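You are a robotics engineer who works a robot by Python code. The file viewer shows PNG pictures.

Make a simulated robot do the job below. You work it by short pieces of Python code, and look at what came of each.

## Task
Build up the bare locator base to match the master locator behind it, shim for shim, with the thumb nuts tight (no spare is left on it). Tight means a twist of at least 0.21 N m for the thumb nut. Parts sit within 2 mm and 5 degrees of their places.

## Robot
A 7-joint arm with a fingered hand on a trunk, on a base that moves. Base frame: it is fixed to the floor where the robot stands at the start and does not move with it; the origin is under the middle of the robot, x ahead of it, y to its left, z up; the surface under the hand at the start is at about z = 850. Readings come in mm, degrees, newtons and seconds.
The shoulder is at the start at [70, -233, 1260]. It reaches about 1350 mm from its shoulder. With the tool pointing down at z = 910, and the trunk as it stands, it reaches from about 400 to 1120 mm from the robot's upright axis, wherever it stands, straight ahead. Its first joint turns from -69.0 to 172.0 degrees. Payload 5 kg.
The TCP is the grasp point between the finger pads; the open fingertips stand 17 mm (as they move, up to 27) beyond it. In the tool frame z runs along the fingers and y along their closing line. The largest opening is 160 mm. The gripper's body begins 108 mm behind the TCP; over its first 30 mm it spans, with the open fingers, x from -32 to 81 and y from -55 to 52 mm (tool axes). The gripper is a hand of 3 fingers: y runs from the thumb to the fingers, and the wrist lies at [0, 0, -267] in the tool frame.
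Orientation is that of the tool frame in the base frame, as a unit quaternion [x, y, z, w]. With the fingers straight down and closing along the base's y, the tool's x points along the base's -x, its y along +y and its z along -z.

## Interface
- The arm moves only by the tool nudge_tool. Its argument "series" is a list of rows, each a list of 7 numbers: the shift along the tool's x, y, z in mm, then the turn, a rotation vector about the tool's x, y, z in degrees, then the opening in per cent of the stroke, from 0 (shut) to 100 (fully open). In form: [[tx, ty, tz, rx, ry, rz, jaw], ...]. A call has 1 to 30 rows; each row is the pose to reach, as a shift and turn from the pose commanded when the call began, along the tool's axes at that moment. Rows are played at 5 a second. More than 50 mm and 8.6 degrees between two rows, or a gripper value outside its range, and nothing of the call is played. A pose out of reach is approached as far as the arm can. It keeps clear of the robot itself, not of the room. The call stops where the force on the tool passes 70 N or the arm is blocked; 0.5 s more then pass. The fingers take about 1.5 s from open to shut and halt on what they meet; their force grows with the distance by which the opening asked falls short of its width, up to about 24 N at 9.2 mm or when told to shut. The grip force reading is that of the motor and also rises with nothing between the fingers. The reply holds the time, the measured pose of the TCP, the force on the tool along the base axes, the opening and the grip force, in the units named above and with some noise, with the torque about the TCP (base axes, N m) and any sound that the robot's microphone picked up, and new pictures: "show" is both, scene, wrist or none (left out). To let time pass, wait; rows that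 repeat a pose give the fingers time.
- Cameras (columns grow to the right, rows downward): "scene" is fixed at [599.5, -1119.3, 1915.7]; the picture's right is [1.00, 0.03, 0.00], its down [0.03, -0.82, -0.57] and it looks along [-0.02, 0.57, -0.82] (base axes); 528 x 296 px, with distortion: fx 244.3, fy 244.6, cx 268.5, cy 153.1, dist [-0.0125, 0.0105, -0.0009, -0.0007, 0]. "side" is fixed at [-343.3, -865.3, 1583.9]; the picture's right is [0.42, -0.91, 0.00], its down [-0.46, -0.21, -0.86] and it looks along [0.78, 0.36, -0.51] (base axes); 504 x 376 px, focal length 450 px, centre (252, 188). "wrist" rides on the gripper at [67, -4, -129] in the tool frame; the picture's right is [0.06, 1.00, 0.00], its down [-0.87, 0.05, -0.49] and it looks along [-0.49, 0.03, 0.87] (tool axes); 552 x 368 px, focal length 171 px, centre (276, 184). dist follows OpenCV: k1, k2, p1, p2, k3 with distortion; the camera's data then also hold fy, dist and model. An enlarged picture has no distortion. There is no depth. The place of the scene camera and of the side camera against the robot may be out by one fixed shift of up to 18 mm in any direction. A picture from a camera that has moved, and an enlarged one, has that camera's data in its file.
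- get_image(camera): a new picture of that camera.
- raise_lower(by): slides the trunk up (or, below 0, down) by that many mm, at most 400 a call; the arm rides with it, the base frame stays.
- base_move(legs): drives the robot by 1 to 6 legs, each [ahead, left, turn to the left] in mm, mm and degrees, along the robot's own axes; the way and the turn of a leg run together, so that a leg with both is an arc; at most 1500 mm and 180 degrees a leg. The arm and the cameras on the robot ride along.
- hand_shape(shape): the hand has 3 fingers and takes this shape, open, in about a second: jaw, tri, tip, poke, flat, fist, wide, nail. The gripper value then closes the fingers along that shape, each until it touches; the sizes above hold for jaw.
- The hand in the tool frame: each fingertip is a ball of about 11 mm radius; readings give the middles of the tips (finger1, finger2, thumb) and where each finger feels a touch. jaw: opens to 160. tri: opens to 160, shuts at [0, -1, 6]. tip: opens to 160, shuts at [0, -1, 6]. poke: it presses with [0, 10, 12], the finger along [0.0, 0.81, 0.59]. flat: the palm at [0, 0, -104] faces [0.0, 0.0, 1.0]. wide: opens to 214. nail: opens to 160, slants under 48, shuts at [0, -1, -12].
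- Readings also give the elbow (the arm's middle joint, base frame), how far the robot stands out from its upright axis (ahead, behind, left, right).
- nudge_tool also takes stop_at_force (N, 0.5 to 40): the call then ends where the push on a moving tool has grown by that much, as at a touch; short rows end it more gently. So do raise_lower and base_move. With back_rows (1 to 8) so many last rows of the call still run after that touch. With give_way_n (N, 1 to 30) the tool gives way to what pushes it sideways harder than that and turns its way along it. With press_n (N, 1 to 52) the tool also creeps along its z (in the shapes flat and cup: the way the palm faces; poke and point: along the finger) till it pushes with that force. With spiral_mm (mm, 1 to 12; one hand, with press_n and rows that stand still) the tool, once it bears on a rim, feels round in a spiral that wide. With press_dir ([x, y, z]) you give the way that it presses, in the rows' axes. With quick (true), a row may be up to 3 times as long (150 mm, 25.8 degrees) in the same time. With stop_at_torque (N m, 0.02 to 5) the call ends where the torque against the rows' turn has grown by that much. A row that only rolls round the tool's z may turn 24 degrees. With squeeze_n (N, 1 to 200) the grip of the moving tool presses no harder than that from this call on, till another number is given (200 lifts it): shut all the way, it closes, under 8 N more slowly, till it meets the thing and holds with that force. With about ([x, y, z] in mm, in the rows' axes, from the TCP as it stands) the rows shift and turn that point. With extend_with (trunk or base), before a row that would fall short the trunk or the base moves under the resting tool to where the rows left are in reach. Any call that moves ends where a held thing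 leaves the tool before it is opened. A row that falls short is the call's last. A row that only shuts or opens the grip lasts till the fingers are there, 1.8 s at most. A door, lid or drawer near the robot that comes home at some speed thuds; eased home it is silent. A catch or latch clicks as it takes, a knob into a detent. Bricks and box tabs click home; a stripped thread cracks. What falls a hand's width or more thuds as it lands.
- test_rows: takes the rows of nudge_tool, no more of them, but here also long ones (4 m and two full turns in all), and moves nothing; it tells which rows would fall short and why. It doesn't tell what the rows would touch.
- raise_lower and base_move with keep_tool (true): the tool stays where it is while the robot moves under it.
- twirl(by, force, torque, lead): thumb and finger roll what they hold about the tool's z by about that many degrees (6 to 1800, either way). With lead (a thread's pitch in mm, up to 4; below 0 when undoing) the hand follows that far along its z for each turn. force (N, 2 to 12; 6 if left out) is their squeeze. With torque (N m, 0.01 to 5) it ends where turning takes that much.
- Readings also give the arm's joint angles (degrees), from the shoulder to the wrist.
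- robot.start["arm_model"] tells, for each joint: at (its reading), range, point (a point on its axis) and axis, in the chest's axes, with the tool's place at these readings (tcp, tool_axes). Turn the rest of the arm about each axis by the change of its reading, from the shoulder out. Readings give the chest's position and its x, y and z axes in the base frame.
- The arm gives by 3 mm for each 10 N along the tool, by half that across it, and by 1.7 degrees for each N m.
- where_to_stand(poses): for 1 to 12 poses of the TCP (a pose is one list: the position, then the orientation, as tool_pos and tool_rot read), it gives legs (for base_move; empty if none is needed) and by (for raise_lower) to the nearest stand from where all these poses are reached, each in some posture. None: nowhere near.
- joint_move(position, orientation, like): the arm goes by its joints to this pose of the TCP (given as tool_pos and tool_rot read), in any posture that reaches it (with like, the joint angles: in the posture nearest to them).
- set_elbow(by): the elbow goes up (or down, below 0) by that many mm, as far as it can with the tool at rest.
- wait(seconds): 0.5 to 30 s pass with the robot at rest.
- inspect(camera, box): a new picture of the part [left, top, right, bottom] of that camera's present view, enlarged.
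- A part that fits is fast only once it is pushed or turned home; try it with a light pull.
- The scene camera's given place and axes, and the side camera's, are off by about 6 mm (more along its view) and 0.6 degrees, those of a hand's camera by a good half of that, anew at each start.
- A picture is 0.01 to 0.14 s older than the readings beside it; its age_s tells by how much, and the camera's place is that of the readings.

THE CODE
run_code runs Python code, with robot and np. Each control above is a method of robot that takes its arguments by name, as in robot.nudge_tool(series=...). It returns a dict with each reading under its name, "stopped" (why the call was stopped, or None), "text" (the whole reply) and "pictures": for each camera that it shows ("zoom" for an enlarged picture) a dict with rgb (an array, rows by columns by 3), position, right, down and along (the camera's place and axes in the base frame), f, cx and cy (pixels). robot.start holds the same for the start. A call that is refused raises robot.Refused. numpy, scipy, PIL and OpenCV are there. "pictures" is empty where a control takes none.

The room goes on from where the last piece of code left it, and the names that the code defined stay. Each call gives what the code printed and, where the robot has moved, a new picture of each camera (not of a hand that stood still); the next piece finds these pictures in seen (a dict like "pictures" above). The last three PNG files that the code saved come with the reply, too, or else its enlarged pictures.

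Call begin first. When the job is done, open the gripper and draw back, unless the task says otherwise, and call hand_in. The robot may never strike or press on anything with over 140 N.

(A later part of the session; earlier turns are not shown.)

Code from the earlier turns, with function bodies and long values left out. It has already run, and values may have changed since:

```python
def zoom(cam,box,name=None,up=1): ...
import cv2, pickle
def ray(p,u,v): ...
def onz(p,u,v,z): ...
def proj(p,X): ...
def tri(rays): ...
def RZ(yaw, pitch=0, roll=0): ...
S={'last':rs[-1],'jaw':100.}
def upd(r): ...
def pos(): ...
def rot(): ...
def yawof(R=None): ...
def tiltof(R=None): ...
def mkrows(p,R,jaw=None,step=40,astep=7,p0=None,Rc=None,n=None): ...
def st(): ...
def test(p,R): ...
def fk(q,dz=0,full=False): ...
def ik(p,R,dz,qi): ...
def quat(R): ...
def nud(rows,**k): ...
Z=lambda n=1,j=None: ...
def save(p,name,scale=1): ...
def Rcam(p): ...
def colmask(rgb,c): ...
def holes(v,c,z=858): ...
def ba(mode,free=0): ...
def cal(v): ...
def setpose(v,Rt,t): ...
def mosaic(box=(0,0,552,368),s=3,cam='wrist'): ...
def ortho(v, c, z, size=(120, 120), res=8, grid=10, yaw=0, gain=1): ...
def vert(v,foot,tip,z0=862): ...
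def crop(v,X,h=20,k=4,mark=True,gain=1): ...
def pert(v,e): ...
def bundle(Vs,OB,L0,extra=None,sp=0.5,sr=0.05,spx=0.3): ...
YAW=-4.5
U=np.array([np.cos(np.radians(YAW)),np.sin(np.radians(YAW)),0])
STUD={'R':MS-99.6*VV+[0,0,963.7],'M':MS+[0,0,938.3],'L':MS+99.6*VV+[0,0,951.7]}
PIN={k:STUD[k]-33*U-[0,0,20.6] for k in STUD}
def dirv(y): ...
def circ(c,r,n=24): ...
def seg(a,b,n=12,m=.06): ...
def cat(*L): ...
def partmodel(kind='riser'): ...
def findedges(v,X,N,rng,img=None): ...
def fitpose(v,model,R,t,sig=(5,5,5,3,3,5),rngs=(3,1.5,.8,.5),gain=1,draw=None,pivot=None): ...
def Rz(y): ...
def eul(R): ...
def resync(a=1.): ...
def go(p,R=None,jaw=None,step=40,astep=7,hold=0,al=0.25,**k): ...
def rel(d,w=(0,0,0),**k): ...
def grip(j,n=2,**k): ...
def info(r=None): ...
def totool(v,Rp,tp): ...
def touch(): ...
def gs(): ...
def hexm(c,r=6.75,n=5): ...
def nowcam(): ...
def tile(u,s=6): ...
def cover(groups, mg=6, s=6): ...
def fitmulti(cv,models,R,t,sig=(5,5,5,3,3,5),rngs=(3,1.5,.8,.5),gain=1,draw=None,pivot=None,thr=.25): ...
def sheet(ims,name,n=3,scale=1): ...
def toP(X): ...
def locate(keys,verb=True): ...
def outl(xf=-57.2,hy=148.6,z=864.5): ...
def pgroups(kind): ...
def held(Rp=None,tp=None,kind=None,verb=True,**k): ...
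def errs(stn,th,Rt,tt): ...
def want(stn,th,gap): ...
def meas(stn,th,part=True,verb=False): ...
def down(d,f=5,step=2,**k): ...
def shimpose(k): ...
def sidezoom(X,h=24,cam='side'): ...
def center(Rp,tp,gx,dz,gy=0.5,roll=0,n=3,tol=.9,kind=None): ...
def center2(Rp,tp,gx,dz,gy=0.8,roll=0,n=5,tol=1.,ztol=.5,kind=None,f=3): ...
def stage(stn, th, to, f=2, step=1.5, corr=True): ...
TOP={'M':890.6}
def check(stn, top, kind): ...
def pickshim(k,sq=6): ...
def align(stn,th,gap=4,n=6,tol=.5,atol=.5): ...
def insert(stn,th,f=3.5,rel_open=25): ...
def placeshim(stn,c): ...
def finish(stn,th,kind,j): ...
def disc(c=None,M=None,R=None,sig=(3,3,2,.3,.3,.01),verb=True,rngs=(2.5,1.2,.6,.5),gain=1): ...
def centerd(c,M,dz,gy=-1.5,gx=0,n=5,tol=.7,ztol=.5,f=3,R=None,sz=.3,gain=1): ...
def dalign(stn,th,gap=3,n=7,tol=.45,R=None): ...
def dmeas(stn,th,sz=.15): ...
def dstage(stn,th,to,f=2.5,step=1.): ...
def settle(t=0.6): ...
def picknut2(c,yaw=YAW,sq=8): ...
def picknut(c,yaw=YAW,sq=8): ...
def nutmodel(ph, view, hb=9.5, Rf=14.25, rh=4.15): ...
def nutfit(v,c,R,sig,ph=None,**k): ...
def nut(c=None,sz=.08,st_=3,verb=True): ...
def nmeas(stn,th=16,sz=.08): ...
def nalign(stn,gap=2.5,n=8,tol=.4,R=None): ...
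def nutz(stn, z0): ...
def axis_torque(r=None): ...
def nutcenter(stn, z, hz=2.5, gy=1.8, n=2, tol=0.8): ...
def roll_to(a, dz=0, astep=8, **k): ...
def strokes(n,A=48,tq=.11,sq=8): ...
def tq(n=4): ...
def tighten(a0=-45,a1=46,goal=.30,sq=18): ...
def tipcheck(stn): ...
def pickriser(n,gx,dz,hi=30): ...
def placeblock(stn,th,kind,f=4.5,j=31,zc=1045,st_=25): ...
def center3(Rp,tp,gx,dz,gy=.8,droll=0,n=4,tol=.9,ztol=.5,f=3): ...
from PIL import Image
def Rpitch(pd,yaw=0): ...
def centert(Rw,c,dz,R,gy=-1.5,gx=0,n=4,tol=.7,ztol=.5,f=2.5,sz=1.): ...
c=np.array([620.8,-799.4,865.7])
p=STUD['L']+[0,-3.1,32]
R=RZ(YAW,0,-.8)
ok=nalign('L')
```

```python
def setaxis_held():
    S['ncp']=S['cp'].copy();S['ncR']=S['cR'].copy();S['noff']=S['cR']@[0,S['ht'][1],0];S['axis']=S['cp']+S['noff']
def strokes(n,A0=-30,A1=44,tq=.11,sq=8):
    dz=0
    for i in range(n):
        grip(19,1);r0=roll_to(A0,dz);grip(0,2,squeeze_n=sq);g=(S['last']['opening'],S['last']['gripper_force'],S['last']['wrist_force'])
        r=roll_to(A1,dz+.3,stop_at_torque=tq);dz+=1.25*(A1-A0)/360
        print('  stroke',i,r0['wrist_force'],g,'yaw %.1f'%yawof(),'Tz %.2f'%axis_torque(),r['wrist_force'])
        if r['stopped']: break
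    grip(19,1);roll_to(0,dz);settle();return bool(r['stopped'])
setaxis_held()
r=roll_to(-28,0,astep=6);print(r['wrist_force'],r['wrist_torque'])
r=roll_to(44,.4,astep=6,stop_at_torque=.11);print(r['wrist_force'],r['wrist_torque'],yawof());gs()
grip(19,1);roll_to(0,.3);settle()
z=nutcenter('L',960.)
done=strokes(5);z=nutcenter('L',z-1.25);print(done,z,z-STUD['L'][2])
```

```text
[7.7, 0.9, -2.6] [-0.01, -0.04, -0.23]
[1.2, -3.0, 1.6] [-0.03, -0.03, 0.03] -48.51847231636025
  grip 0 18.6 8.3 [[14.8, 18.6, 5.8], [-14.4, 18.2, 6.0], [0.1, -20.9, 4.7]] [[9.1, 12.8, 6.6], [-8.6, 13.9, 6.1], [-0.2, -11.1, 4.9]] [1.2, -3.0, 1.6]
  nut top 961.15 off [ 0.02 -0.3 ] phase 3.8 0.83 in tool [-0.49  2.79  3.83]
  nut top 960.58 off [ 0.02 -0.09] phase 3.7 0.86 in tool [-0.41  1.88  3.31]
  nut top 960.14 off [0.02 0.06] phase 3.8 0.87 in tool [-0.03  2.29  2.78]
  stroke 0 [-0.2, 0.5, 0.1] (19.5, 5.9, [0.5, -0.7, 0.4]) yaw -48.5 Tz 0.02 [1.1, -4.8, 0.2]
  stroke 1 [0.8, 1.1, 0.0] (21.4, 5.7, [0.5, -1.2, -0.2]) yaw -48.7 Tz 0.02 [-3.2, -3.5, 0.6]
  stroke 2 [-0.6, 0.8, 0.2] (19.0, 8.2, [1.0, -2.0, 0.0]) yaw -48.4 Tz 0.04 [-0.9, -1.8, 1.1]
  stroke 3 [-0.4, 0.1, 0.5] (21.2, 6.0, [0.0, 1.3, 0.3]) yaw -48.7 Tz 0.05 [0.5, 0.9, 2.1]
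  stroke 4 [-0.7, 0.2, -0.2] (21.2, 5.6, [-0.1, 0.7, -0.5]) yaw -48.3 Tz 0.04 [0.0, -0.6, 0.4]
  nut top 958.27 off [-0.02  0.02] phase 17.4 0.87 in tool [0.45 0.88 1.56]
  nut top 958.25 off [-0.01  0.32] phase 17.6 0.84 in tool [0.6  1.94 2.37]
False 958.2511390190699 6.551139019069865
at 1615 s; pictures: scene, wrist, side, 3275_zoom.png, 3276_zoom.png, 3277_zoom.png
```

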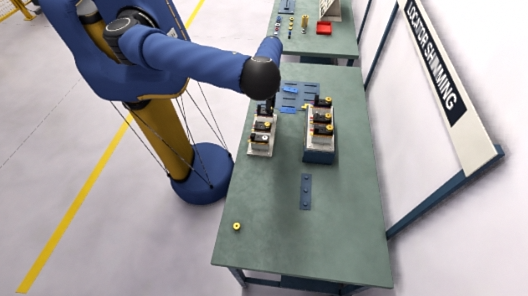

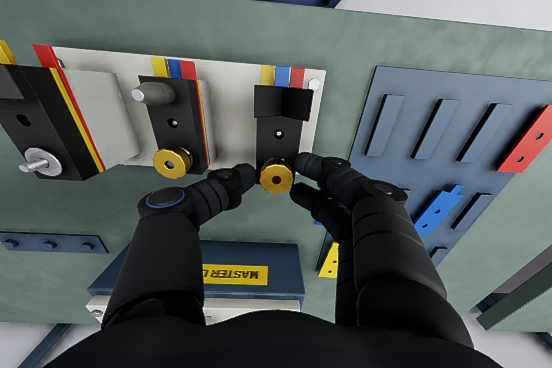

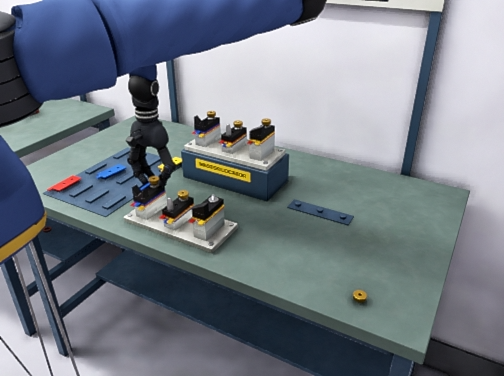

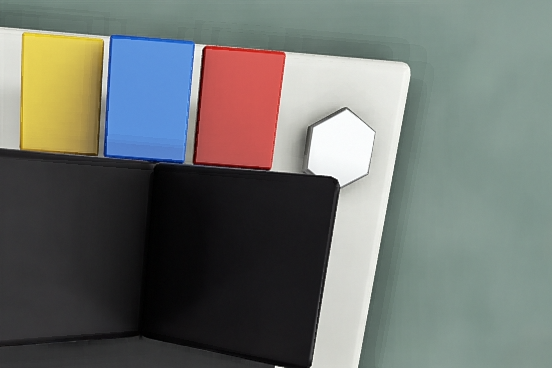

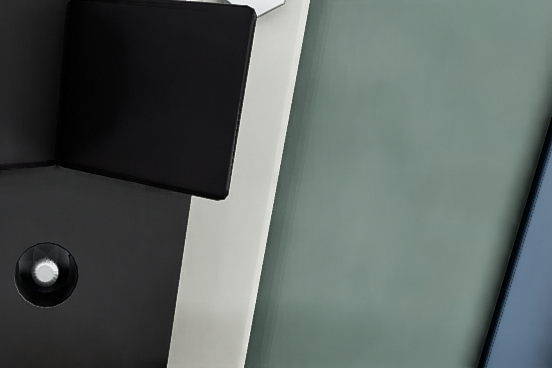

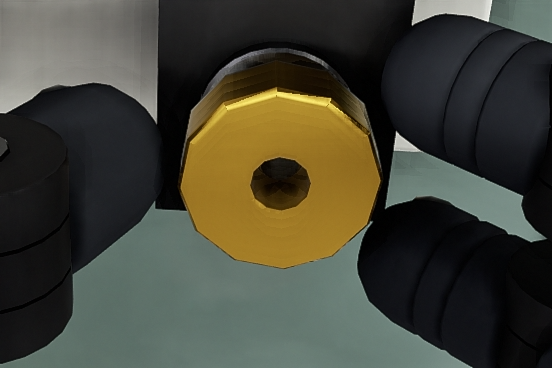

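```python
for k in range(3):
    done=strokes(5);z=nutcenter('L',z-1.25);print(done,z,z-STUD['L'][2])
    if done: break
st()
```

```text
stroke 0 [0.2, 0.9, 0.0] (19.8, 8.1, [1.4, -1.6, 0.7]) yaw -48.4 Tz 0.04 [-1.2, 0.3, 0.0]
  stroke 1 [-0.6, -0.7, 0.1] (20.3, 7.8, [0.6, -1.9, 0.3]) yaw -48.4 Tz 0.02 [-1.2, -1.0, 0.0]
  stroke 2 [0.9, 0.1, 0.2] (19.7, 5.9, [0.5, -1.4, 0.7]) yaw -48.5 Tz 0.07 [-0.5, -2.3, 1.1]
  stroke 3 [-0.5, 0.0, -0.1] (20.3, 7.9, [1.5, -2.0, -0.3]) yaw -48.7 Tz 0.02 [-2.6, -0.1, 0.9]
  stroke 4 [-0.4, -0.1, -0.5] (21.4, 5.7, [-0.6, 0.2, -0.1]) yaw -48.3 Tz 0.02 [-1.3, -1.3, 0.9]
  nut top 957.28 off [-0.01  0.03] phase 4.8 0.81 in tool [0.08 2.4  3.16]
  nut top 957.16 off [0.   0.12] phase 5.5 0.88 in tool [-0.14  1.64  2.04]
False 957.1598081623756 5.459808162375566
  stroke 0 [0.1, -0.5, 0.9] (17.1, 7.8, [1.3, -1.7, -0.4]) yaw -48.5 Tz 0.02 [-1.6, -1.2, 0.7]
  stroke 1 [-0.4, -1.0, -0.2] (21.2, 8.1, [1.3, -2.6, 1.2]) yaw -48.2 Tz 0.03 [0.3, -1.0, -0.6]
  stroke 2 [-0.1, 1.3, 0.2] (18.5, 6.8, [1.5, -1.9, 0.6]) yaw -48.4 Tz 0.01 [-0.4, -1.1, 1.0]
  stroke 3 [0.0, 0.0, -0.1] (20.7, 5.7, [-0.4, 0.5, 0.4]) yaw -48.3 Tz 0.04 [1.0, -0.8, -0.7]
  stroke 4 [-1.2, 0.5, -0.4] (21.0, 5.7, [-0.1, 0.3, 1.4]) yaw -48.4 Tz -0.03 [-0.9, -0.8, -0.1]
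  nut top 955.10 off [0.01 0.19] phase 11.2 0.77 in tool [-0.42  1.04  0.83]
  nut top 955.36 off [-0.    0.18] phase 10.6 0.78 in tool [-0.42  1.12  2.65]
  nut top 955.99 off [0.   0.07] phase 11.3 0.76 in tool [0.82 2.02 3.25]
False 955.9856870247302 4.285687024730123
  stroke 0 [-0.9, -0.9, 0.2] (19.2, 6.2, [0.5, 0.2, -0.2]) yaw -48.7 Tz 0.04 [-5.5, -0.1, 1.1]
  stroke 1 [0.8, 0.3, -0.1] (21.3, 5.2, [-0.2, -0.3, 0.1]) yaw -48.5 Tz 0.01 [-1.2, -3.2, 0.4]
  stroke 2 [0.1, -0.9, 0.3] (18.2, 6.1, [0.0, 0.9, 0.3]) yaw -48.5 Tz 0.01 [-2.3, -0.5, -0.3]
  stroke 3 [0.1, 0.1, -0.2] (20.2, 8.6, [1.6, -1.5, -0.2]) yaw -48.4 Tz 0.09 [-2.6, -0.1, -0.3]
  stroke 4 [-0.5, 0.2, 0.2] (20.8, 4.4, [1.4, 1.3, 0.5]) yaw -48.5 Tz 0.08 [-2.1, -0.7, -1.1]
  nut top 954.19 off [0.   0.21] phase 2.2 0.88 in tool [0.72 2.56 2.46]
  nut top 954.26 off [-0.    0.18] phase 2.3 0.85 in tool [0.7  2.62 2.35]
  nut top 954.25 off [0.01 0.18] phase 1.5 0.9 in tool [-0.22  1.9   2.8 ]
False 954.2536383585567 2.553638358556668
t 1736.4 pos [ 542.6 -158.1  957. ] yaw -4.59 tilt [0.01 0.34] F [0.0, -0.5, 0.6] T [0.01, -0.04, -0.01] op 29.6 gf 0.0 J [99.0, 31.1, -113.9, 124.6, -69.6, -4.6, 96.1]
at 1736 s; pictures: scene, wrist, side, 3395_zoom.png, 3396_zoom.png, 3397_zoom.png
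```

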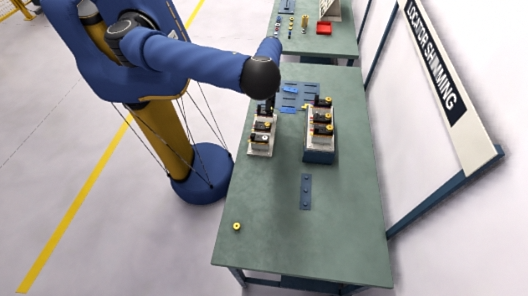

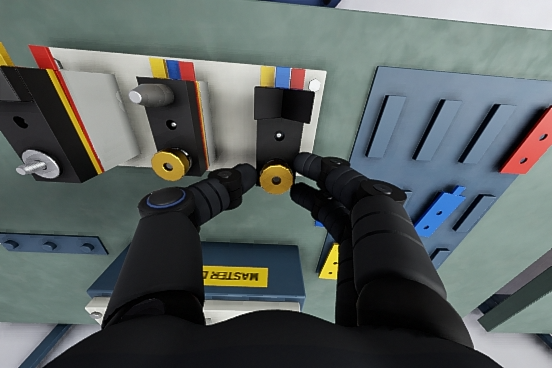

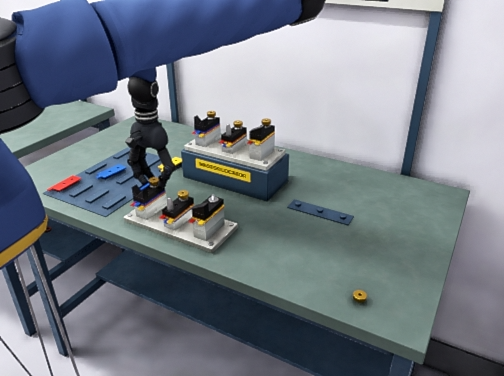

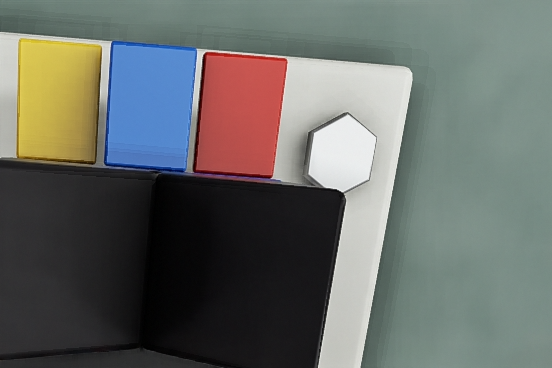

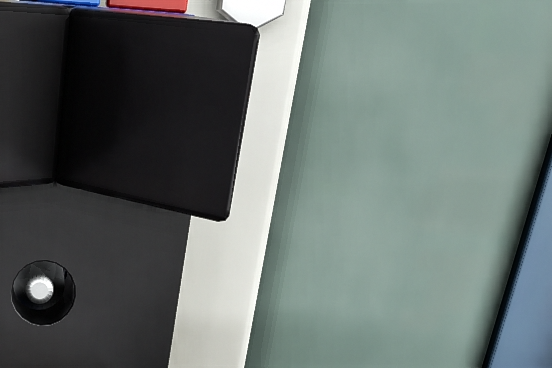

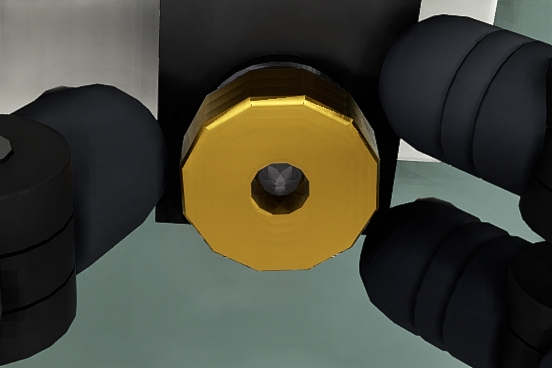

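```python
for k in range(5):
    t=tighten(a0=-30,a1=42);z=nutcenter('L',z,hz=2.8);print('torque',t,z-STUD['L'][2])
    if t>=.285: break
st()
```

```text
zero 0.016 [(-22, 0.13), (-14, 0.15), (-6, 0.16), (2, 0.18), (10, 0.2), (18, 0.22), (26, 0.22), (34, 0.22), (42, 0.23)]
  grip 0 19.2 17.9 [[15.3, 18.8, 5.6], [-15.2, 19.1, 6.3], [0.4, -21.6, 4.0]] [[9.7, 13.1, 6.0], [-11.4, 12.2, 5.4], [1.1, -13.4, 3.6]] [1.46, 0.15, -0.08]
  after release -0.012
  nut top 953.90 off [-0.01  0.15] phase 26.6 0.83 in tool [-1.26  1.2   2.22]
  nut top 954.14 off [-0.01  0.08] phase 26.5 0.85 in tool [-0.04  1.9   2.69]
torque 0.23389198499868635 2.4389436329663567
  zero 0.008 [(-22, 0.15), (-14, 0.25), (-10, 0.25), (-6, 0.28), (-2, 0.3), (2, 0.28), (6, 0.33), ('held', 0.311)]
  grip 0 18.9 18.2 [[15.1, 16.9, 6.4], [-15.7, 18.8, 5.8], [0.4, -20.4, 4.5]] [[9.4, 12.3, 5.5], [-9.5, 12.8, 6.4], [0.8, -12.1, 4.3]] [-2.9, -1.92, 0.27]
  after release 0.008
  nut top 954.41 off [-0.02  0.09] phase 7.6 0.8 in tool [0.01 1.92 3.33]
torque 0.3105141431729242 2.705158233652355
t 1792.3 pos [ 542.1 -158.4  957.5] yaw -4.36 tilt [-0.1   0.46] F [0.6, 0.5, 1.4] T [0.0, 0.0, 0.01] op 30.7 gf 0.0 J [95.1, 31.4, -112.9, 123.2, -70.3, -7.3, 94.4]
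at 1792 s; pictures: scene, wrist, side, 3533_zoom.png, 3534_zoom.png, 3535_zoom.png
```

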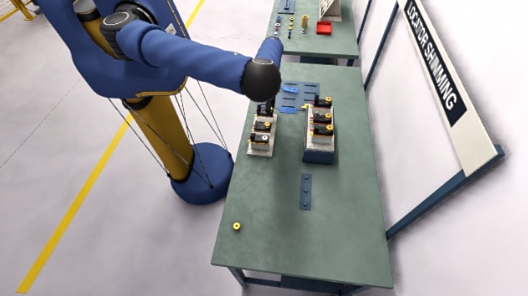

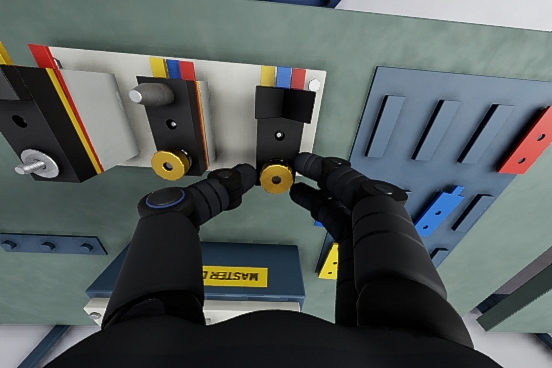

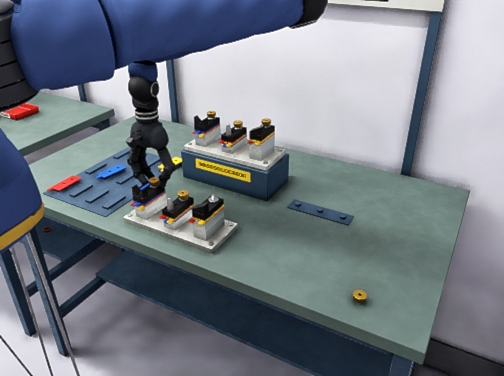

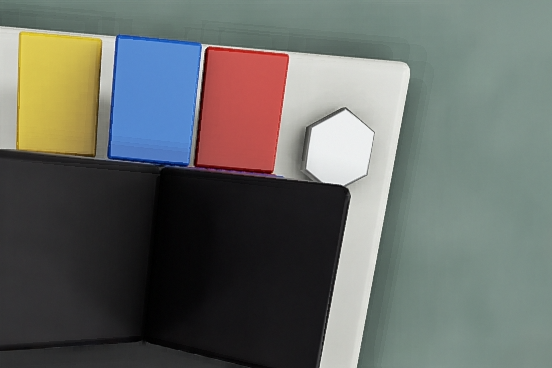

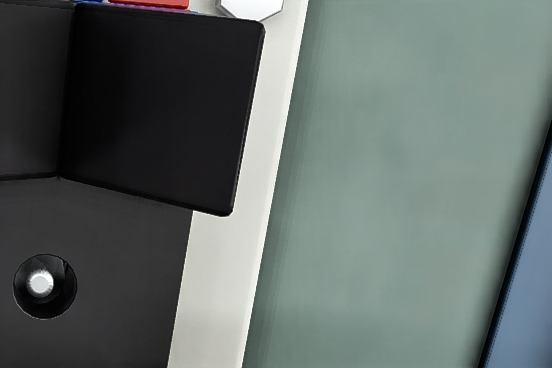

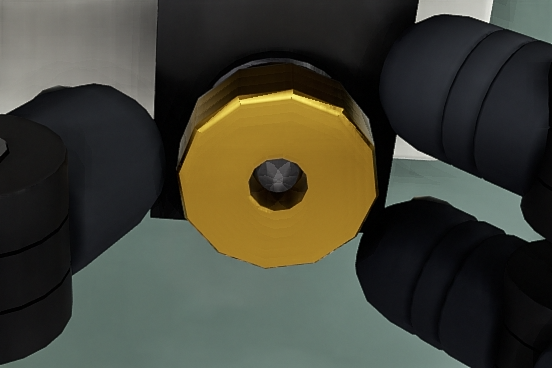

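```python
grip(21,1,squeeze_n=200);rel([0,0,30],step=6,stop_at_force=4)
p=pos();go([p[0],p[1],1035],step=20)
c=np.array([426,-779.7,865.9])
go([500,-500,1035],RZ(YAW,0,-.8),step=35);go([c[0],c[1]-1.6,1000],step=35)
go([c[0],c[1]-1.6,940],step=25);go([c[0],c[1]-1.6,897],step=15);settle()
picknut(c);st()
```

```text
disc [ 425.65 -779.64  866.5 ] normal [-0.16 -0.04] in tool [ 0.08  0.93 32.01] 0.75 0.098 by reading dz 30.8
  disc [ 425.32 -779.51  866.28] normal [-0.06 -0.04] in tool [ 0.63  1.62 20.37] 0.82 0.098 by reading dz 20.4
  disc [ 424.5  -779.29  866.3 ] normal [-0.09 -0.05] in tool [-0.27  2.11 21.6 ] 0.86 0.103 by reading dz 21.8
  disc [ 425.48 -779.86  866.24] normal [-0.17  0.02] in tool [-1.44  1.94  9.77] 0.82 0.105 by reading dz 10.7
  disc [ 425.81 -779.66  866.11] normal [-0.13  0.02] in tool [0.32 1.95 8.27] 0.82 0.099 by reading dz 8.4
  STOPPED: stopped in row 9: the force on the tool changed by as much as was asked; the commanded pose now lies on the row's line, as far along as the tool got
  grip 21 34.5 0.1 [[15.8, 27.1, 6.5], [-14.1, 27.9, 5.5], [-0.1, -28.8, 5.0]] [None, None, [4.6, -31.4, 17.8]] [0.09, -0.17, 0.54]
  disc [ 424.18 -779.45  866.  ] normal [-0.12 -0.02] in tool [0.85 1.64 2.55] 0.83 0.094 by reading dz 2.3
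  grip 0 20.2 5.9 [[15.1, 20.6, 5.8], [-14.8, 20.7, 5.4], [-0.2, -20.7, 5.0]] [[9.7, 13.3, 6.1], [-8.0, 15.2, 6.2], [-2.3, -12.3, 4.6]] [-0.11, -0.31, 1.49]
  disc [ 424.36 -777.84  865.74] normal [-0.5  2. ] in tool [0.81 3.25 2.88] 0.79 0.089 by reading dz 2.7
  grip 0 19.7 8.0 [[15.1, 20.6, 5.8], [-15.3, 20.6, 5.6], [-0.2, -20.7, 5.0]] [[9.6, 13.0, 6.4], [-8.1, 14.8, 6.0], [-2.3, -12.1, 4.9]] [-0.12, 0.37, -0.98]
  disc [ 424.04 -778.03  873.22] normal [-0.59  1.72] in tool [1.03 2.96 2.89] 0.74 0.076 by reading dz 2.9
t 1816.7 pos [ 424.7 -780.9  876.1] yaw -5.04 tilt [0.25 0.56] F [-0.1, 0.5, 0.0] T [0.01, -0.02, -0.03] op 19.7 gf 8.0 J [95.5, 92.5, -121.2, 106.5, -64.8, -7.2, 17.8]
at 1817 s; pictures: scene, wrist, side, a.png
```

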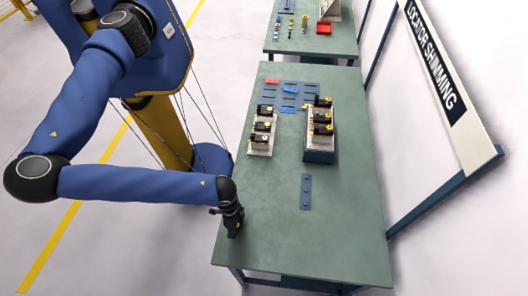

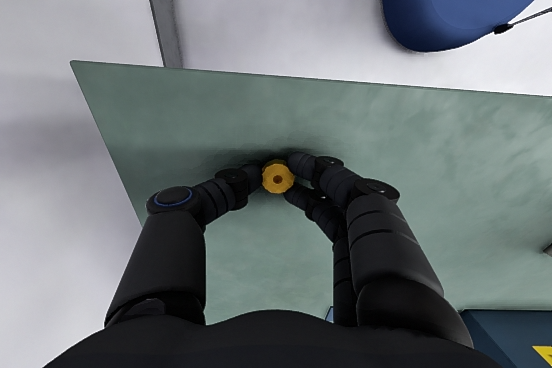

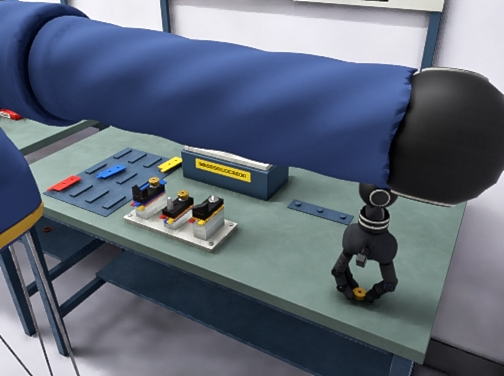

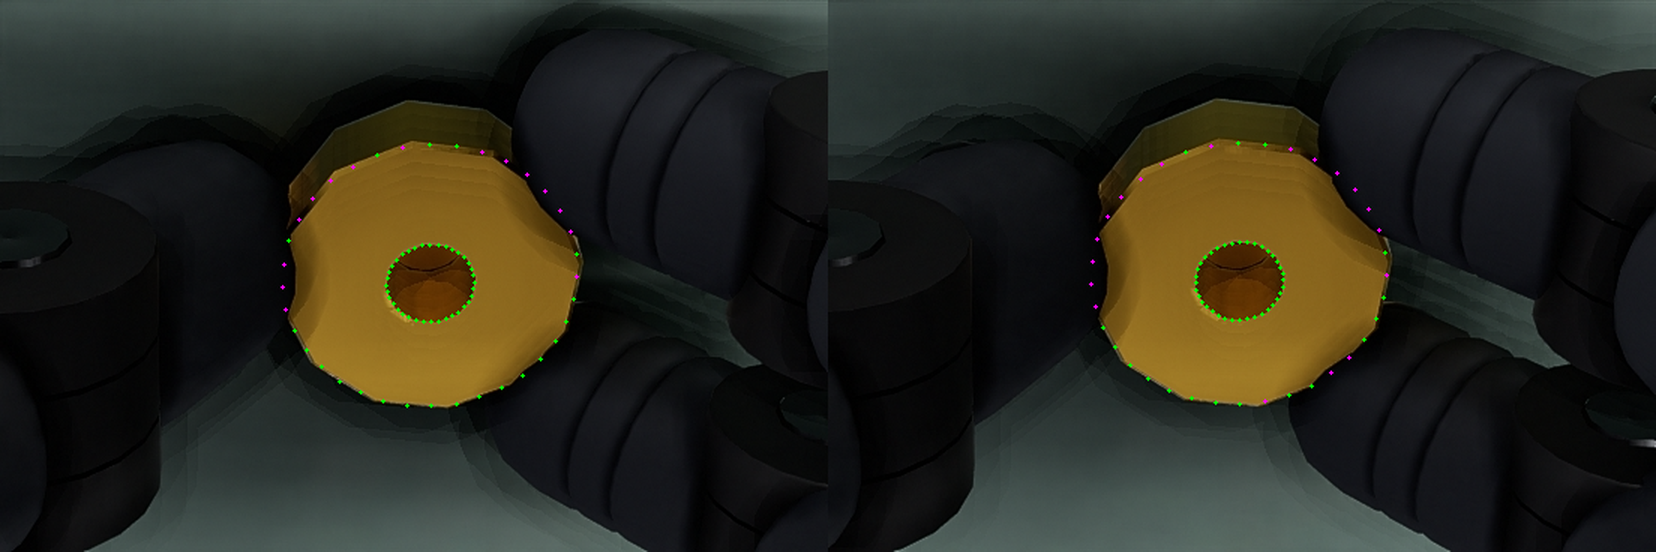

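```python
rel([0,0,30],step=10);go([470,-700,1035],step=25)
p=STUD['R']+[1,-3.1,32];R=RZ(YAW,0,-.8)
go([p[0],p[1],1035],R,step=30);gs();go(p,R,step=12);settle()
ok=nalign('R');print(ok);st()
if ok:
    r=down(14,f=2.5,step=.7);settle(.5);nmeas('R');gs();st()
save(sidezoom(STUD['R']+[-20,0,0],28)['rgb'],'a.png',1.6)
```

```text
off by [-4.43 -0.98  3.  ]
  grip 0 19.3 7.9 [[15.1, 20.6, 5.8], [-15.3, 20.6, 5.6], [-0.2, -20.7, 5.0]] [[10.8, 13.0, 5.9], [-7.5, 15.0, 6.4], [-1.7, -10.1, 4.7]] [0.5, -0.7, -0.6]
  err [-2.18 -0.15 14.76] tilt [2.66 0.53] in tool [0.78 3.2  2.63] 0.72 | loc [ 0.05  0.91 -0.17] 72 F [0.05, -0.31, -0.67]
  err [0.4  0.34 1.6 ] tilt [3.16 0.83] in tool [0.73 3.02 2.59] 0.73 | loc [ 0.15  0.54 -0.49] 59 F [0.0, 0.15, -0.69]
  err [0.86 0.42 2.13] tilt [ 2.4  -0.17] in tool [0.72 2.98 2.61] 0.76 | loc [ 0.15  0.68 -0.29] 59 F [0.17, -0.18, -0.65]
  err [-0.55 -0.14  3.11] tilt [2.71 0.03] in tool [0.72 2.99 2.62] 0.72 | loc [-0.38  0.48  0.18] 63 F [-0.07, -0.23, -0.04]
  err [-0.6  -0.44  2.36] tilt [2.78 0.43] in tool [0.73 2.99 2.6 ] 0.72 | loc [-0.42  0.49  0.01] 60 F [0.17, -0.09, -1.01]
  err [0.46 0.78 3.07] tilt [ 2.76 -0.11] in tool [0.72 2.98 2.61] 0.74 | loc [0.21 0.69 0.64] 64 F [0.07, -0.17, -0.54]
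  err [-0.37 -0.31  2.32] tilt [2.97 0.66] in tool [0.73 2.99 2.6 ] 0.74 | loc [-0.13  0.85  0.67] 65 F [0.03, -0.12, -0.7]
  err [ 0.79 -0.16  3.13] tilt [ 2.36 -0.03] in tool [0.72 2.99 2.61] 0.72 | loc [0.04 0.44 0.2 ] 66 F [0.02, 0.23, -0.83]
  err [-0.57  0.65  2.59] tilt [2.8  0.05] in tool [0.72 2.99 2.61] 0.73 | loc [1.37 0.28 0.86] 65 F [-0.08, 0.0, -0.56]
True
t 1840.4 pos [ 525.6 -358.1  984. ] yaw -4.47 tilt [-0.1   0.46] F [-0.3, 0.7, -1.1] T [-0.01, -0.01, -0.05] op 19.4 gf 8.4 J [92.3, 55.5, -110.6, 126.7, -73.9, -10.0, 74.6]
  STOPPED: stopped in row 13: the force on the tool changed by as much as was asked; the commanded pose now lies on the row's line, as far along as the tool got
  err [-1.18 -0.08 -6.77] tilt [2.14 0.12] in tool [1.16 3.07 2.58] 0.69 | loc [-0.34  0.4  -0.04] 57 F [-1.84, 1.18, -1.34]
  grip 0 19.4 7.9 [[15.4, 19.5, 7.1], [-15.3, 20.6, 5.6], [-0.2, -20.7, 5.0]] [[10.3, 13.8, 5.7], [-7.8, 14.9, 6.7], [-2.3, -10.9, 5.6]] [-1.84, 1.18, -1.34]
t 1844.0 pos [ 526.9 -359.   975.5] yaw -4.47 tilt [-0.09  0.58] F [-2.3, 1.2, -1.2] T [0.02, -0.03, 0.04] op 19.4 gf 7.9 J [91.5, 55.5, -110.7, 126.2, -73.3, -10.8, 74.0]
at 1844 s; pictures: scene, wrist, side, a.png
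```

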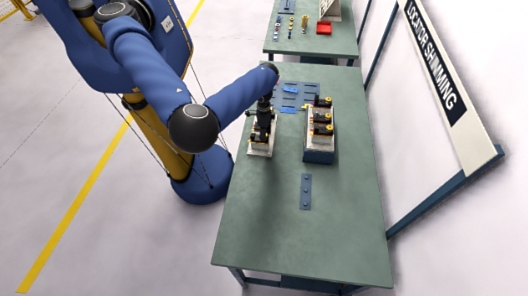

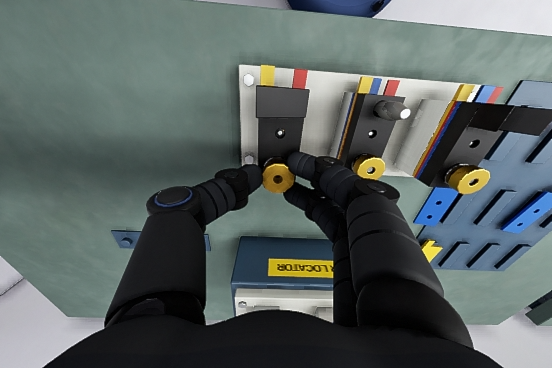

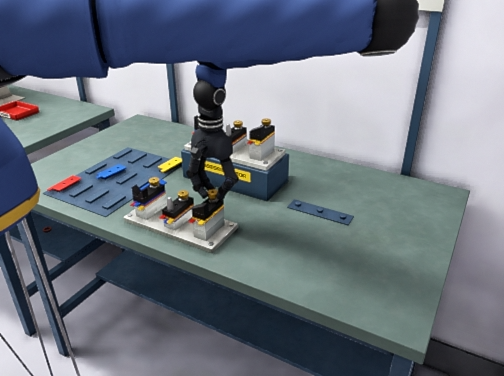

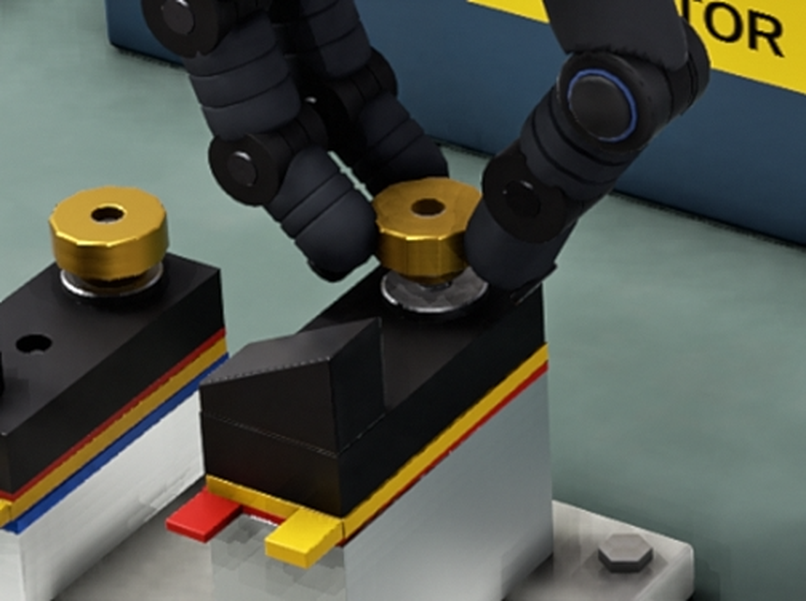

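```python
rel([-.5,.3,0],step=1);settle(.5);gs()
r=down(2.5,f=2.5,step=.5);settle(.5);nmeas('R');gs();st()
S['ncp']=S['cp'].copy();S['ncR']=S['cR'].copy();S['noff']=S['cR']@[.7,S['ht'][1],0];S['axis']=S['cp']+S['noff']
r=roll_to(42,.4,astep=6,stop_at_torque=.11);print(r['wrist_force'],r['wrist_torque'],yawof());gs()
grip(19,1);roll_to(0,.3);settle()
z=nutcenter('R',972.3)
done=strokes(5,A0=-35,A1=40);z=nutcenter('R',z-1.25);print(done,z,z-STUD['R'][2])
```

```text
grip 0 19.4 7.8 [[14.4, 18.2, 6.8], [-15.2, 18.9, 6.2], [-0.2, -20.7, 5.0]] [[10.3, 11.8, 5.2], [-8.0, 14.3, 5.8], [-2.2, -12.4, 4.9]] [-0.56, -0.97, -1.32]
  STOPPED: stopped in row 5: the force on the tool changed by as much as was asked; the commanded pose now lies on the row's line, as far along as the tool got
  err [-1.16 -0.38 -8.5 ] tilt [2.02 0.43] in tool [0.96 2.7  2.58] 0.7 | loc [-0.44  0.18 -1.55] 60 F [-0.48, 0.54, -0.76]
  grip 0 19.3 8.2 [[14.4, 18.2, 6.8], [-15.2, 18.9, 6.2], [-0.2, -20.7, 5.0]] [[9.5, 12.7, 6.1], [-7.5, 13.5, 5.6], [-1.9, -11.6, 5.6]] [-0.48, 0.54, -0.76]
t 1847.1 pos [ 526.8 -358.6  975.3] yaw -4.47 tilt [-0.09  0.58] F [-0.7, 0.1, 0.3] T [0.01, -0.02, -0.01] op 19.3 gf 8.2 J [91.4, 55.4, -110.7, 126.3, -73.3, -10.8, 74.1]
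[1.2, 0.4, 2.0] [-0.04, -0.01, 0.01] -46.77297211799985
  grip 0 19.0 8.1 [[14.4, 18.2, 6.8], [-15.2, 18.9, 6.2], [-0.2, -20.7, 5.0]] [[9.6, 11.6, 5.9], [-9.3, 13.7, 6.2], [-0.9, -12.1, 4.7]] [1.2, 0.4, 2.0]
  nut top 971.63 off [ 0.   -0.03] phase 15.9 0.88 in tool [0.64 3.01 3.94]
  nut top 971.96 off [0.01 0.02] phase 15.8 0.87 in tool [0.49 1.23 2.45]
  stroke 0 [-0.7, 0.4, 0.2] (21.1, 6.0, [0.9, 0.5, -0.2]) yaw -44.6 Tz 0.02 [-1.8, -3.0, 1.6]
  stroke 1 [-0.6, -0.2, -0.8] (20.0, 7.9, [1.9, -0.8, 0.6]) yaw -44.7 Tz 0.03 [1.5, -2.8, 1.9]
  stroke 2 [0.4, -0.1, -0.2] (20.7, 8.1, [1.0, -1.0, -0.2]) yaw -44.8 Tz 0.05 [-0.3, -3.7, 1.9]
  stroke 3 [0.4, -0.3, 0.2] (17.2, 5.8, [-0.1, -1.4, 0.5]) yaw -44.6 Tz 0.03 [-1.6, -2.3, 1.6]
  stroke 4 [0.7, 0.0, 0.4] (21.9, 5.7, [-0.6, 0.7, -0.4]) yaw -44.6 Tz 0.05 [0.5, 1.8, 1.6]
  nut top 968.11 off [-0.  -0.4] phase 21.8 0.9 in tool [-0.31  1.52  2.66]
False 968.1146036105605 4.414603610560448
at 1891 s; pictures: scene, wrist, side, 3665_zoom.png, 3666_zoom.png, 3667_zoom.png
```

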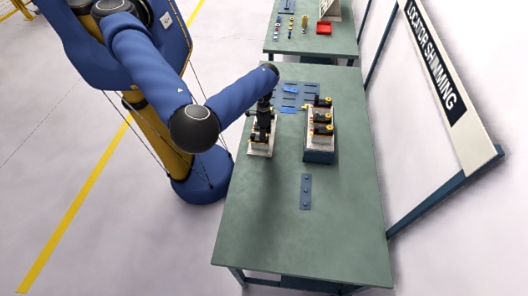

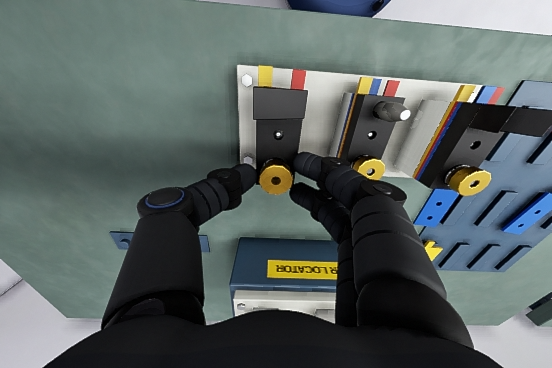

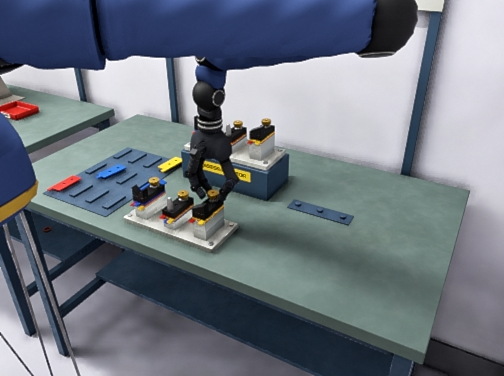

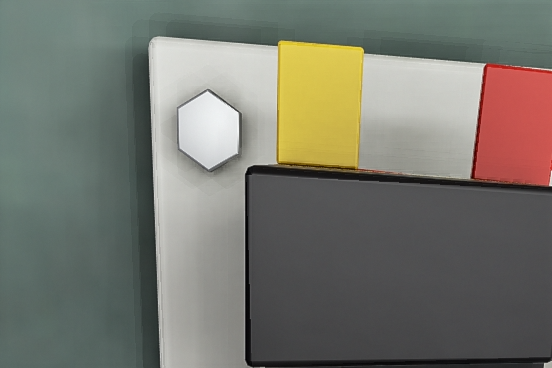

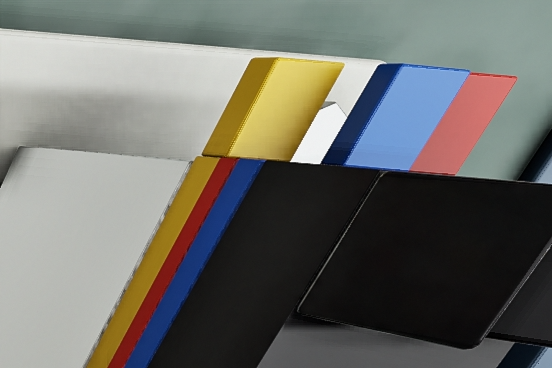

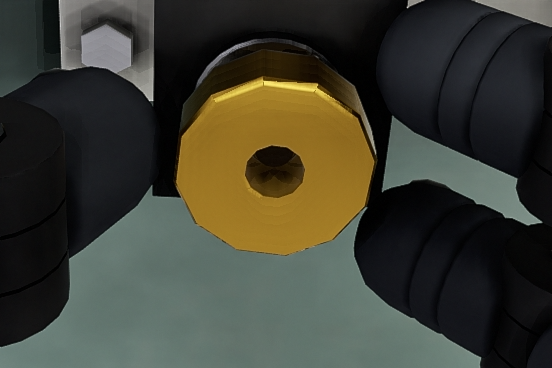

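```python
print(pos());z=nutcenter('R',970.5);z=nutcenter('R',z);print(pos())
for k in range(3):
    done=strokes(5,A0=-35,A1=40);z=nutcenter('R',z-1.25);print(done,z,z-STUD['R'][2],pos())
    if done: break
st()
```

```text
[ 525.4 -357.1  971. ]
  nut top 968.84 off [ 0.01 -0.24] phase 21.8 0.91 in tool [-0.28  1.53  2.62]
  nut top 968.12 off [ 0.01 -0.4 ] phase 21.3 0.92 in tool [-0.31  1.52  2.68]
[ 525.4 -357.1  971. ]
  stroke 0 [0.0, -0.4, -0.9] (18.9, 5.8, [0.1, -0.6, -0.4]) yaw -44.5 Tz 0.02 [-0.4, -1.2, 0.3]
  stroke 1 [0.9, 0.5, 0.9] (20.2, 6.3, [-0.2, -1.9, -0.1]) yaw -44.7 Tz 0.04 [-2.2, -3.1, 1.6]
  stroke 2 [0.0, 0.2, -0.5] (18.0, 6.0, [1.1, -0.6, -0.1]) yaw -44.7 Tz 0.03 [-0.8, 1.2, 0.0]
  stroke 3 [0.2, -0.4, -0.8] (22.1, 5.7, [0.0, -0.8, 0.0]) yaw -44.4 Tz 0.07 [-0.6, -3.5, 1.5]
  stroke 4 [0.9, -0.3, 0.3] (19.2, 5.3, [0.0, 0.2, -0.5]) yaw -44.5 Tz 0.06 [1.9, 0.9, 1.1]
  nut top 969.68 off [ 0.01 -0.02] phase 25.1 0.86 in tool [-0.06  1.52  1.77]
False 969.6792547255192 5.979254725519127 [ 524.8 -357.1  970.5]
  stroke 0 [0.3, 0.6, -0.3] (20.9, 5.7, [-0.3, -0.8, -0.7]) yaw -44.8 Tz 0.03 [-0.9, -1.2, -0.5]
  stroke 1 [-1.2, -0.4, 0.0] (18.0, 5.7, [1.2, -0.7, 0.0]) yaw -44.8 Tz 0.06 [1.4, -4.8, 0.9]
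  stroke 2 [-0.5, -0.2, -0.1] (17.5, 7.8, [0.6, -1.2, -0.1]) yaw -44.2 Tz 0.06 [-3.3, -1.5, -0.5]
  stroke 3 [-0.5, 0.4, 0.3] (20.1, 8.2, [1.0, -1.0, 0.3]) yaw -44.4 Tz 0.01 [-1.0, -0.5, 0.9]
  stroke 4 [0.4, -1.1, -0.9] (17.4, 5.9, [0.3, -0.7, -0.3]) yaw -44.6 Tz 0.05 [0.1, 0.1, 1.0]
  nut top 968.70 off [ 0.   -0.09] phase 27.7 0.88 in tool [0.4  2.68 1.68]
  nut top 968.14 off [-0.   -0.14] phase 28.1 0.84 in tool [0.3  1.87 2.33]
False 968.1403846965268 4.440384696526735 [ 526.7 -357.8  969.9]
  stroke 0 [0.5, -0.6, -0.8] (20.5, 6.3, [0.7, -1.4, 1.0]) yaw -44.3 Tz -0.00 [3.3, -4.6, -0.3]
  stroke 1 [-0.4, -0.1, 0.1] (21.5, 5.6, [0.4, 1.7, 0.3]) yaw -44.7 Tz 0.01 [2.2, -0.1, 0.1]
  stroke 2 [-0.6, -0.4, 0.0] (18.8, 6.4, [-0.2, -0.5, 0.6]) yaw -44.7 Tz 0.06 [1.9, -2.1, 0.8]
  stroke 3 [-0.7, -0.5, 0.6] (21.2, 6.1, [0.0, -0.4, 0.6]) yaw -44.2 Tz 0.06 [0.0, -2.6, 0.5]
  STOPPED: stopped in row 10: the torque grew by the amount asked; the commanded pose is now the measured one
  stroke 4 [-0.5, 0.4, 0.3] (19.3, 7.4, [1.6, -2.8, -0.8]) yaw -41.6 Tz 0.05 [-0.8, -1.2, -0.2]
  nut top 967.94 off [0.  0.2] phase 19.7 0.88 in tool [-0.38  2.16  2.61]
True 967.9381553125522 4.2381553125521805 [ 525.5 -358.3  969.3]
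t 2008.3 pos [ 525.5 -358.3  969.3] yaw -4.13 tilt [0.02 0.57] F [-0.3, 0.6, 0.0] T [0.03, 0.01, 0.0] op 29.1 gf 0.1 J [90.4, 55.4, -110.8, 125.8, -72.6, -11.6, 73.1]
at 2008 s; pictures: scene, wrist, side, 3755_zoom.png, 3756_zoom.png, 3757_zoom.png
```

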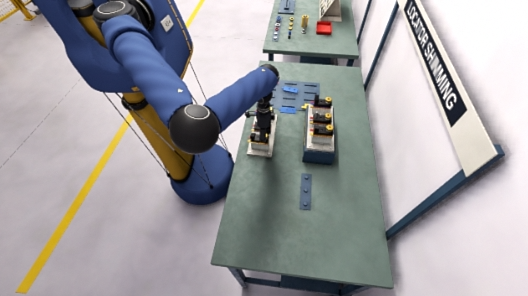

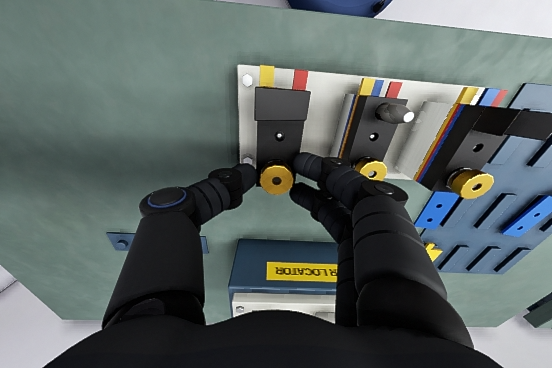

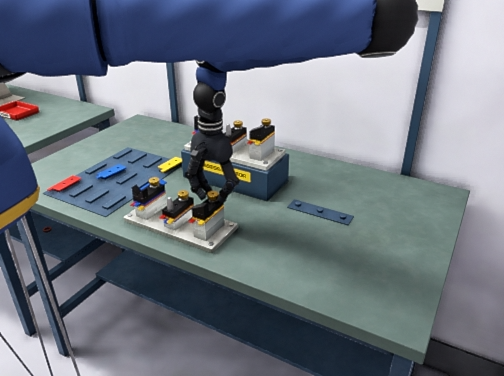

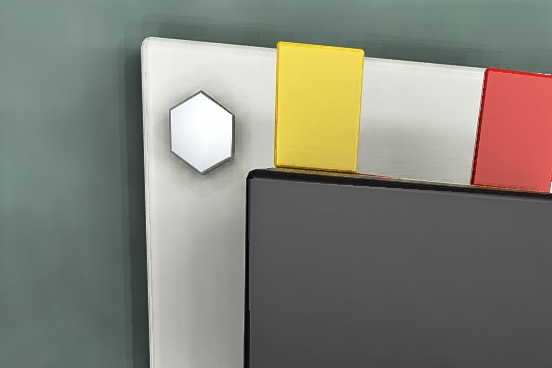

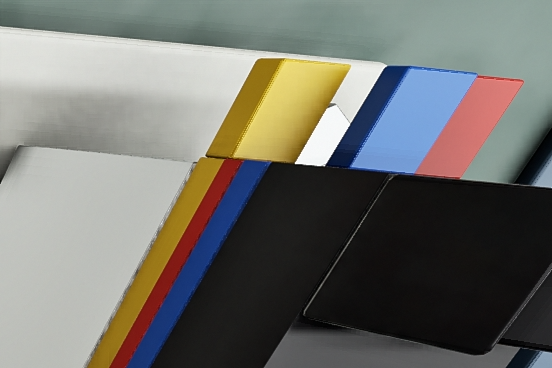

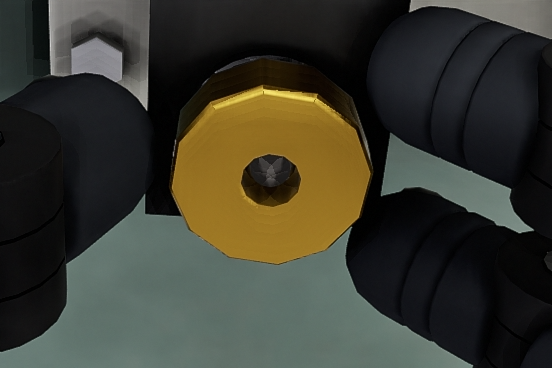

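```python
for k in range(6):
    t=tighten(a0=-35,a1=37);z=nutcenter('R',z,hz=2.8);print('torque',t,z-STUD['R'][2])
    if t>=.285: break
st()
```

```text
zero 0.006 [(-27, 0.02), (-19, 0.11), (-11, 0.13), (-3, 0.14), (5, 0.16), (13, 0.17), (21, 0.21), (29, 0.24), (33, 0.22), (41, 0.24)]
  grip 0 19.2 18.0 [[15.4, 16.6, 6.4], [-15.1, 18.8, 5.2], [0.3, -21.3, 3.7]] [[8.9, 11.1, 6.4], [-9.9, 13.5, 5.2], [0.9, -11.6, 3.9]] [0.03, 2.64, -0.98]
  after release -0.004
  nut top 967.36 off [0.02 0.04] phase 0.2 0.87 in tool [-0.84  3.04  2.28]
  nut top 967.91 off [0.  0.1] phase 30.0 0.91 in tool [-1.01  2.02  3.15]
  nut top 967.29 off [0.01 0.02] phase 0.9 0.83 in tool [0.4  2.26 2.72]
torque 0.24400779613926674 3.588868123058319
  zero 0.018 [(-27, 0.02), (-19, 0.05), (-11, 0.15), (-3, 0.26), (1, 0.26), (5, 0.25), (9, 0.28), (13, 0.26), (17, 0.28), (21, 0.32), ('held', 0.306)]
  grip 0 19.3 18.0 [[15.1, 13.7, 6.2], [-14.8, 18.2, 6.2], [-0.2, -22.5, 4.9]] [[9.1, 9.4, 6.2], [-10.7, 12.9, 6.2], [0.9, -13.4, 4.2]] [-3.06, 2.37, 0.19]
  after release -0.013
  nut top 968.12 off [0.   0.05] phase 6.3 0.87 in tool [0.27 1.27 2.9 ]
torque 0.30604195678265794 4.417873131856027
t 2076.3 pos [ 526.  -356.2  969.5] yaw -4.70 tilt [-0.09  0.58] F [-1.3, -0.6, -0.2] T [0.02, 0.04, 0.01] op 27.8 gf 0.0 J [87.4, 55.4, -108.7, 124.9, -73.0, -13.0, 72.8]
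at 2076 s; pictures: scene, wrist, side, 3912_zoom.png, 3913_zoom.png, 3914_zoom.png
```

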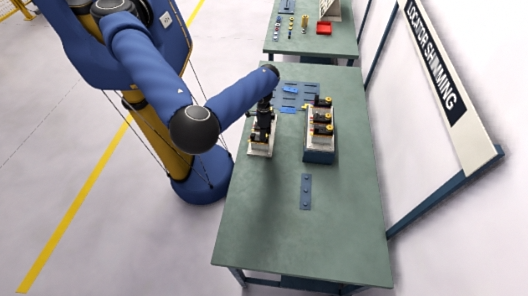

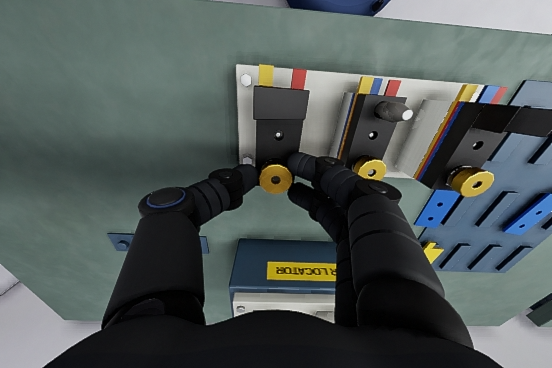

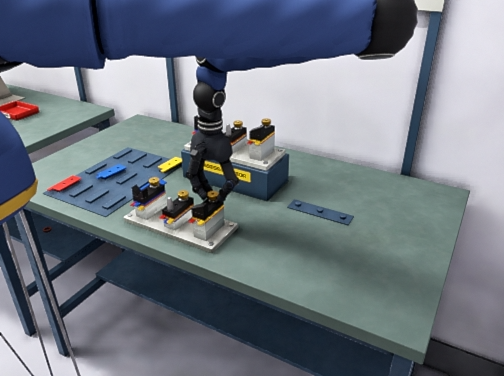

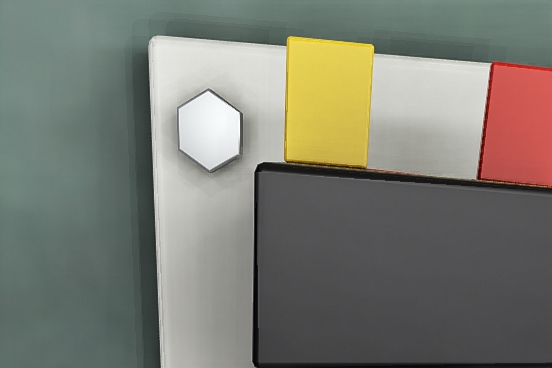

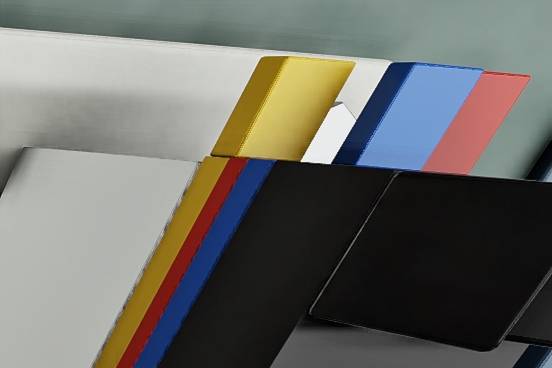

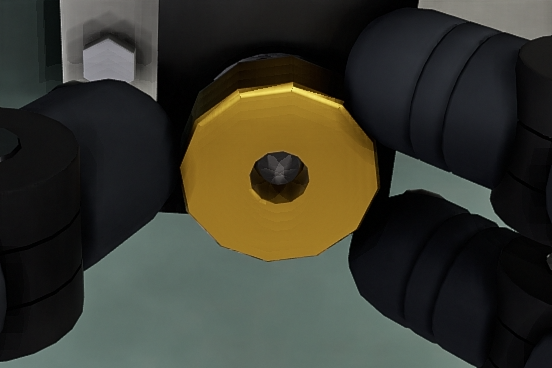

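```python
grip(23,1,squeeze_n=200);rel([0,0,30],step=6,stop_at_force=4)
p=pos();go([p[0],p[1],1040],YAW,step=20);grip(60,2)
for s_ in 'RML':
    p=PIN[s_]+20*U;go([p[0],p[1],1040],YAW,step=30);settle()
    try: check(s_,TOP[s_],'loc')
    except Exception as e: print(s_,e)
go([520,-30,1060],YAW,step=30);settle()
a=robot.inspect(camera='side',box=[185,100,285,175])['pictures']['zoom']['rgb']
b=robot.inspect(camera='side',box=[125,165,235,247])['pictures']['zoom']['rgb']
Image.fromarray(cv2.resize(np.hstack([a,b]),None,fx=1.5,fy=1.5,interpolation=cv2.INTER_CUBIC)).save('cmp.png')
ims=[sidezoom(STUD[s_]+[-20,0,-25],24)['rgb'] for s_ in 'LMR'];save(np.hstack(ims),'st.png')
```

```text
seated: off [-0.53  0.73 -0.82] top z 944.53 ang [-0.77  0.01 -0.54] 0.69
  seated: off [-0.06  0.34 -0.65] top z 918.85 ang [-0.07  0.19 -0.09] 0.71
  seated: off [-0.6   0.58 -0.85] top z 932.99 ang [-1.1  -0.28 -0.14] 0.71
at 2088 s; pictures: scene, wrist, side, cmp.png, st.png
```

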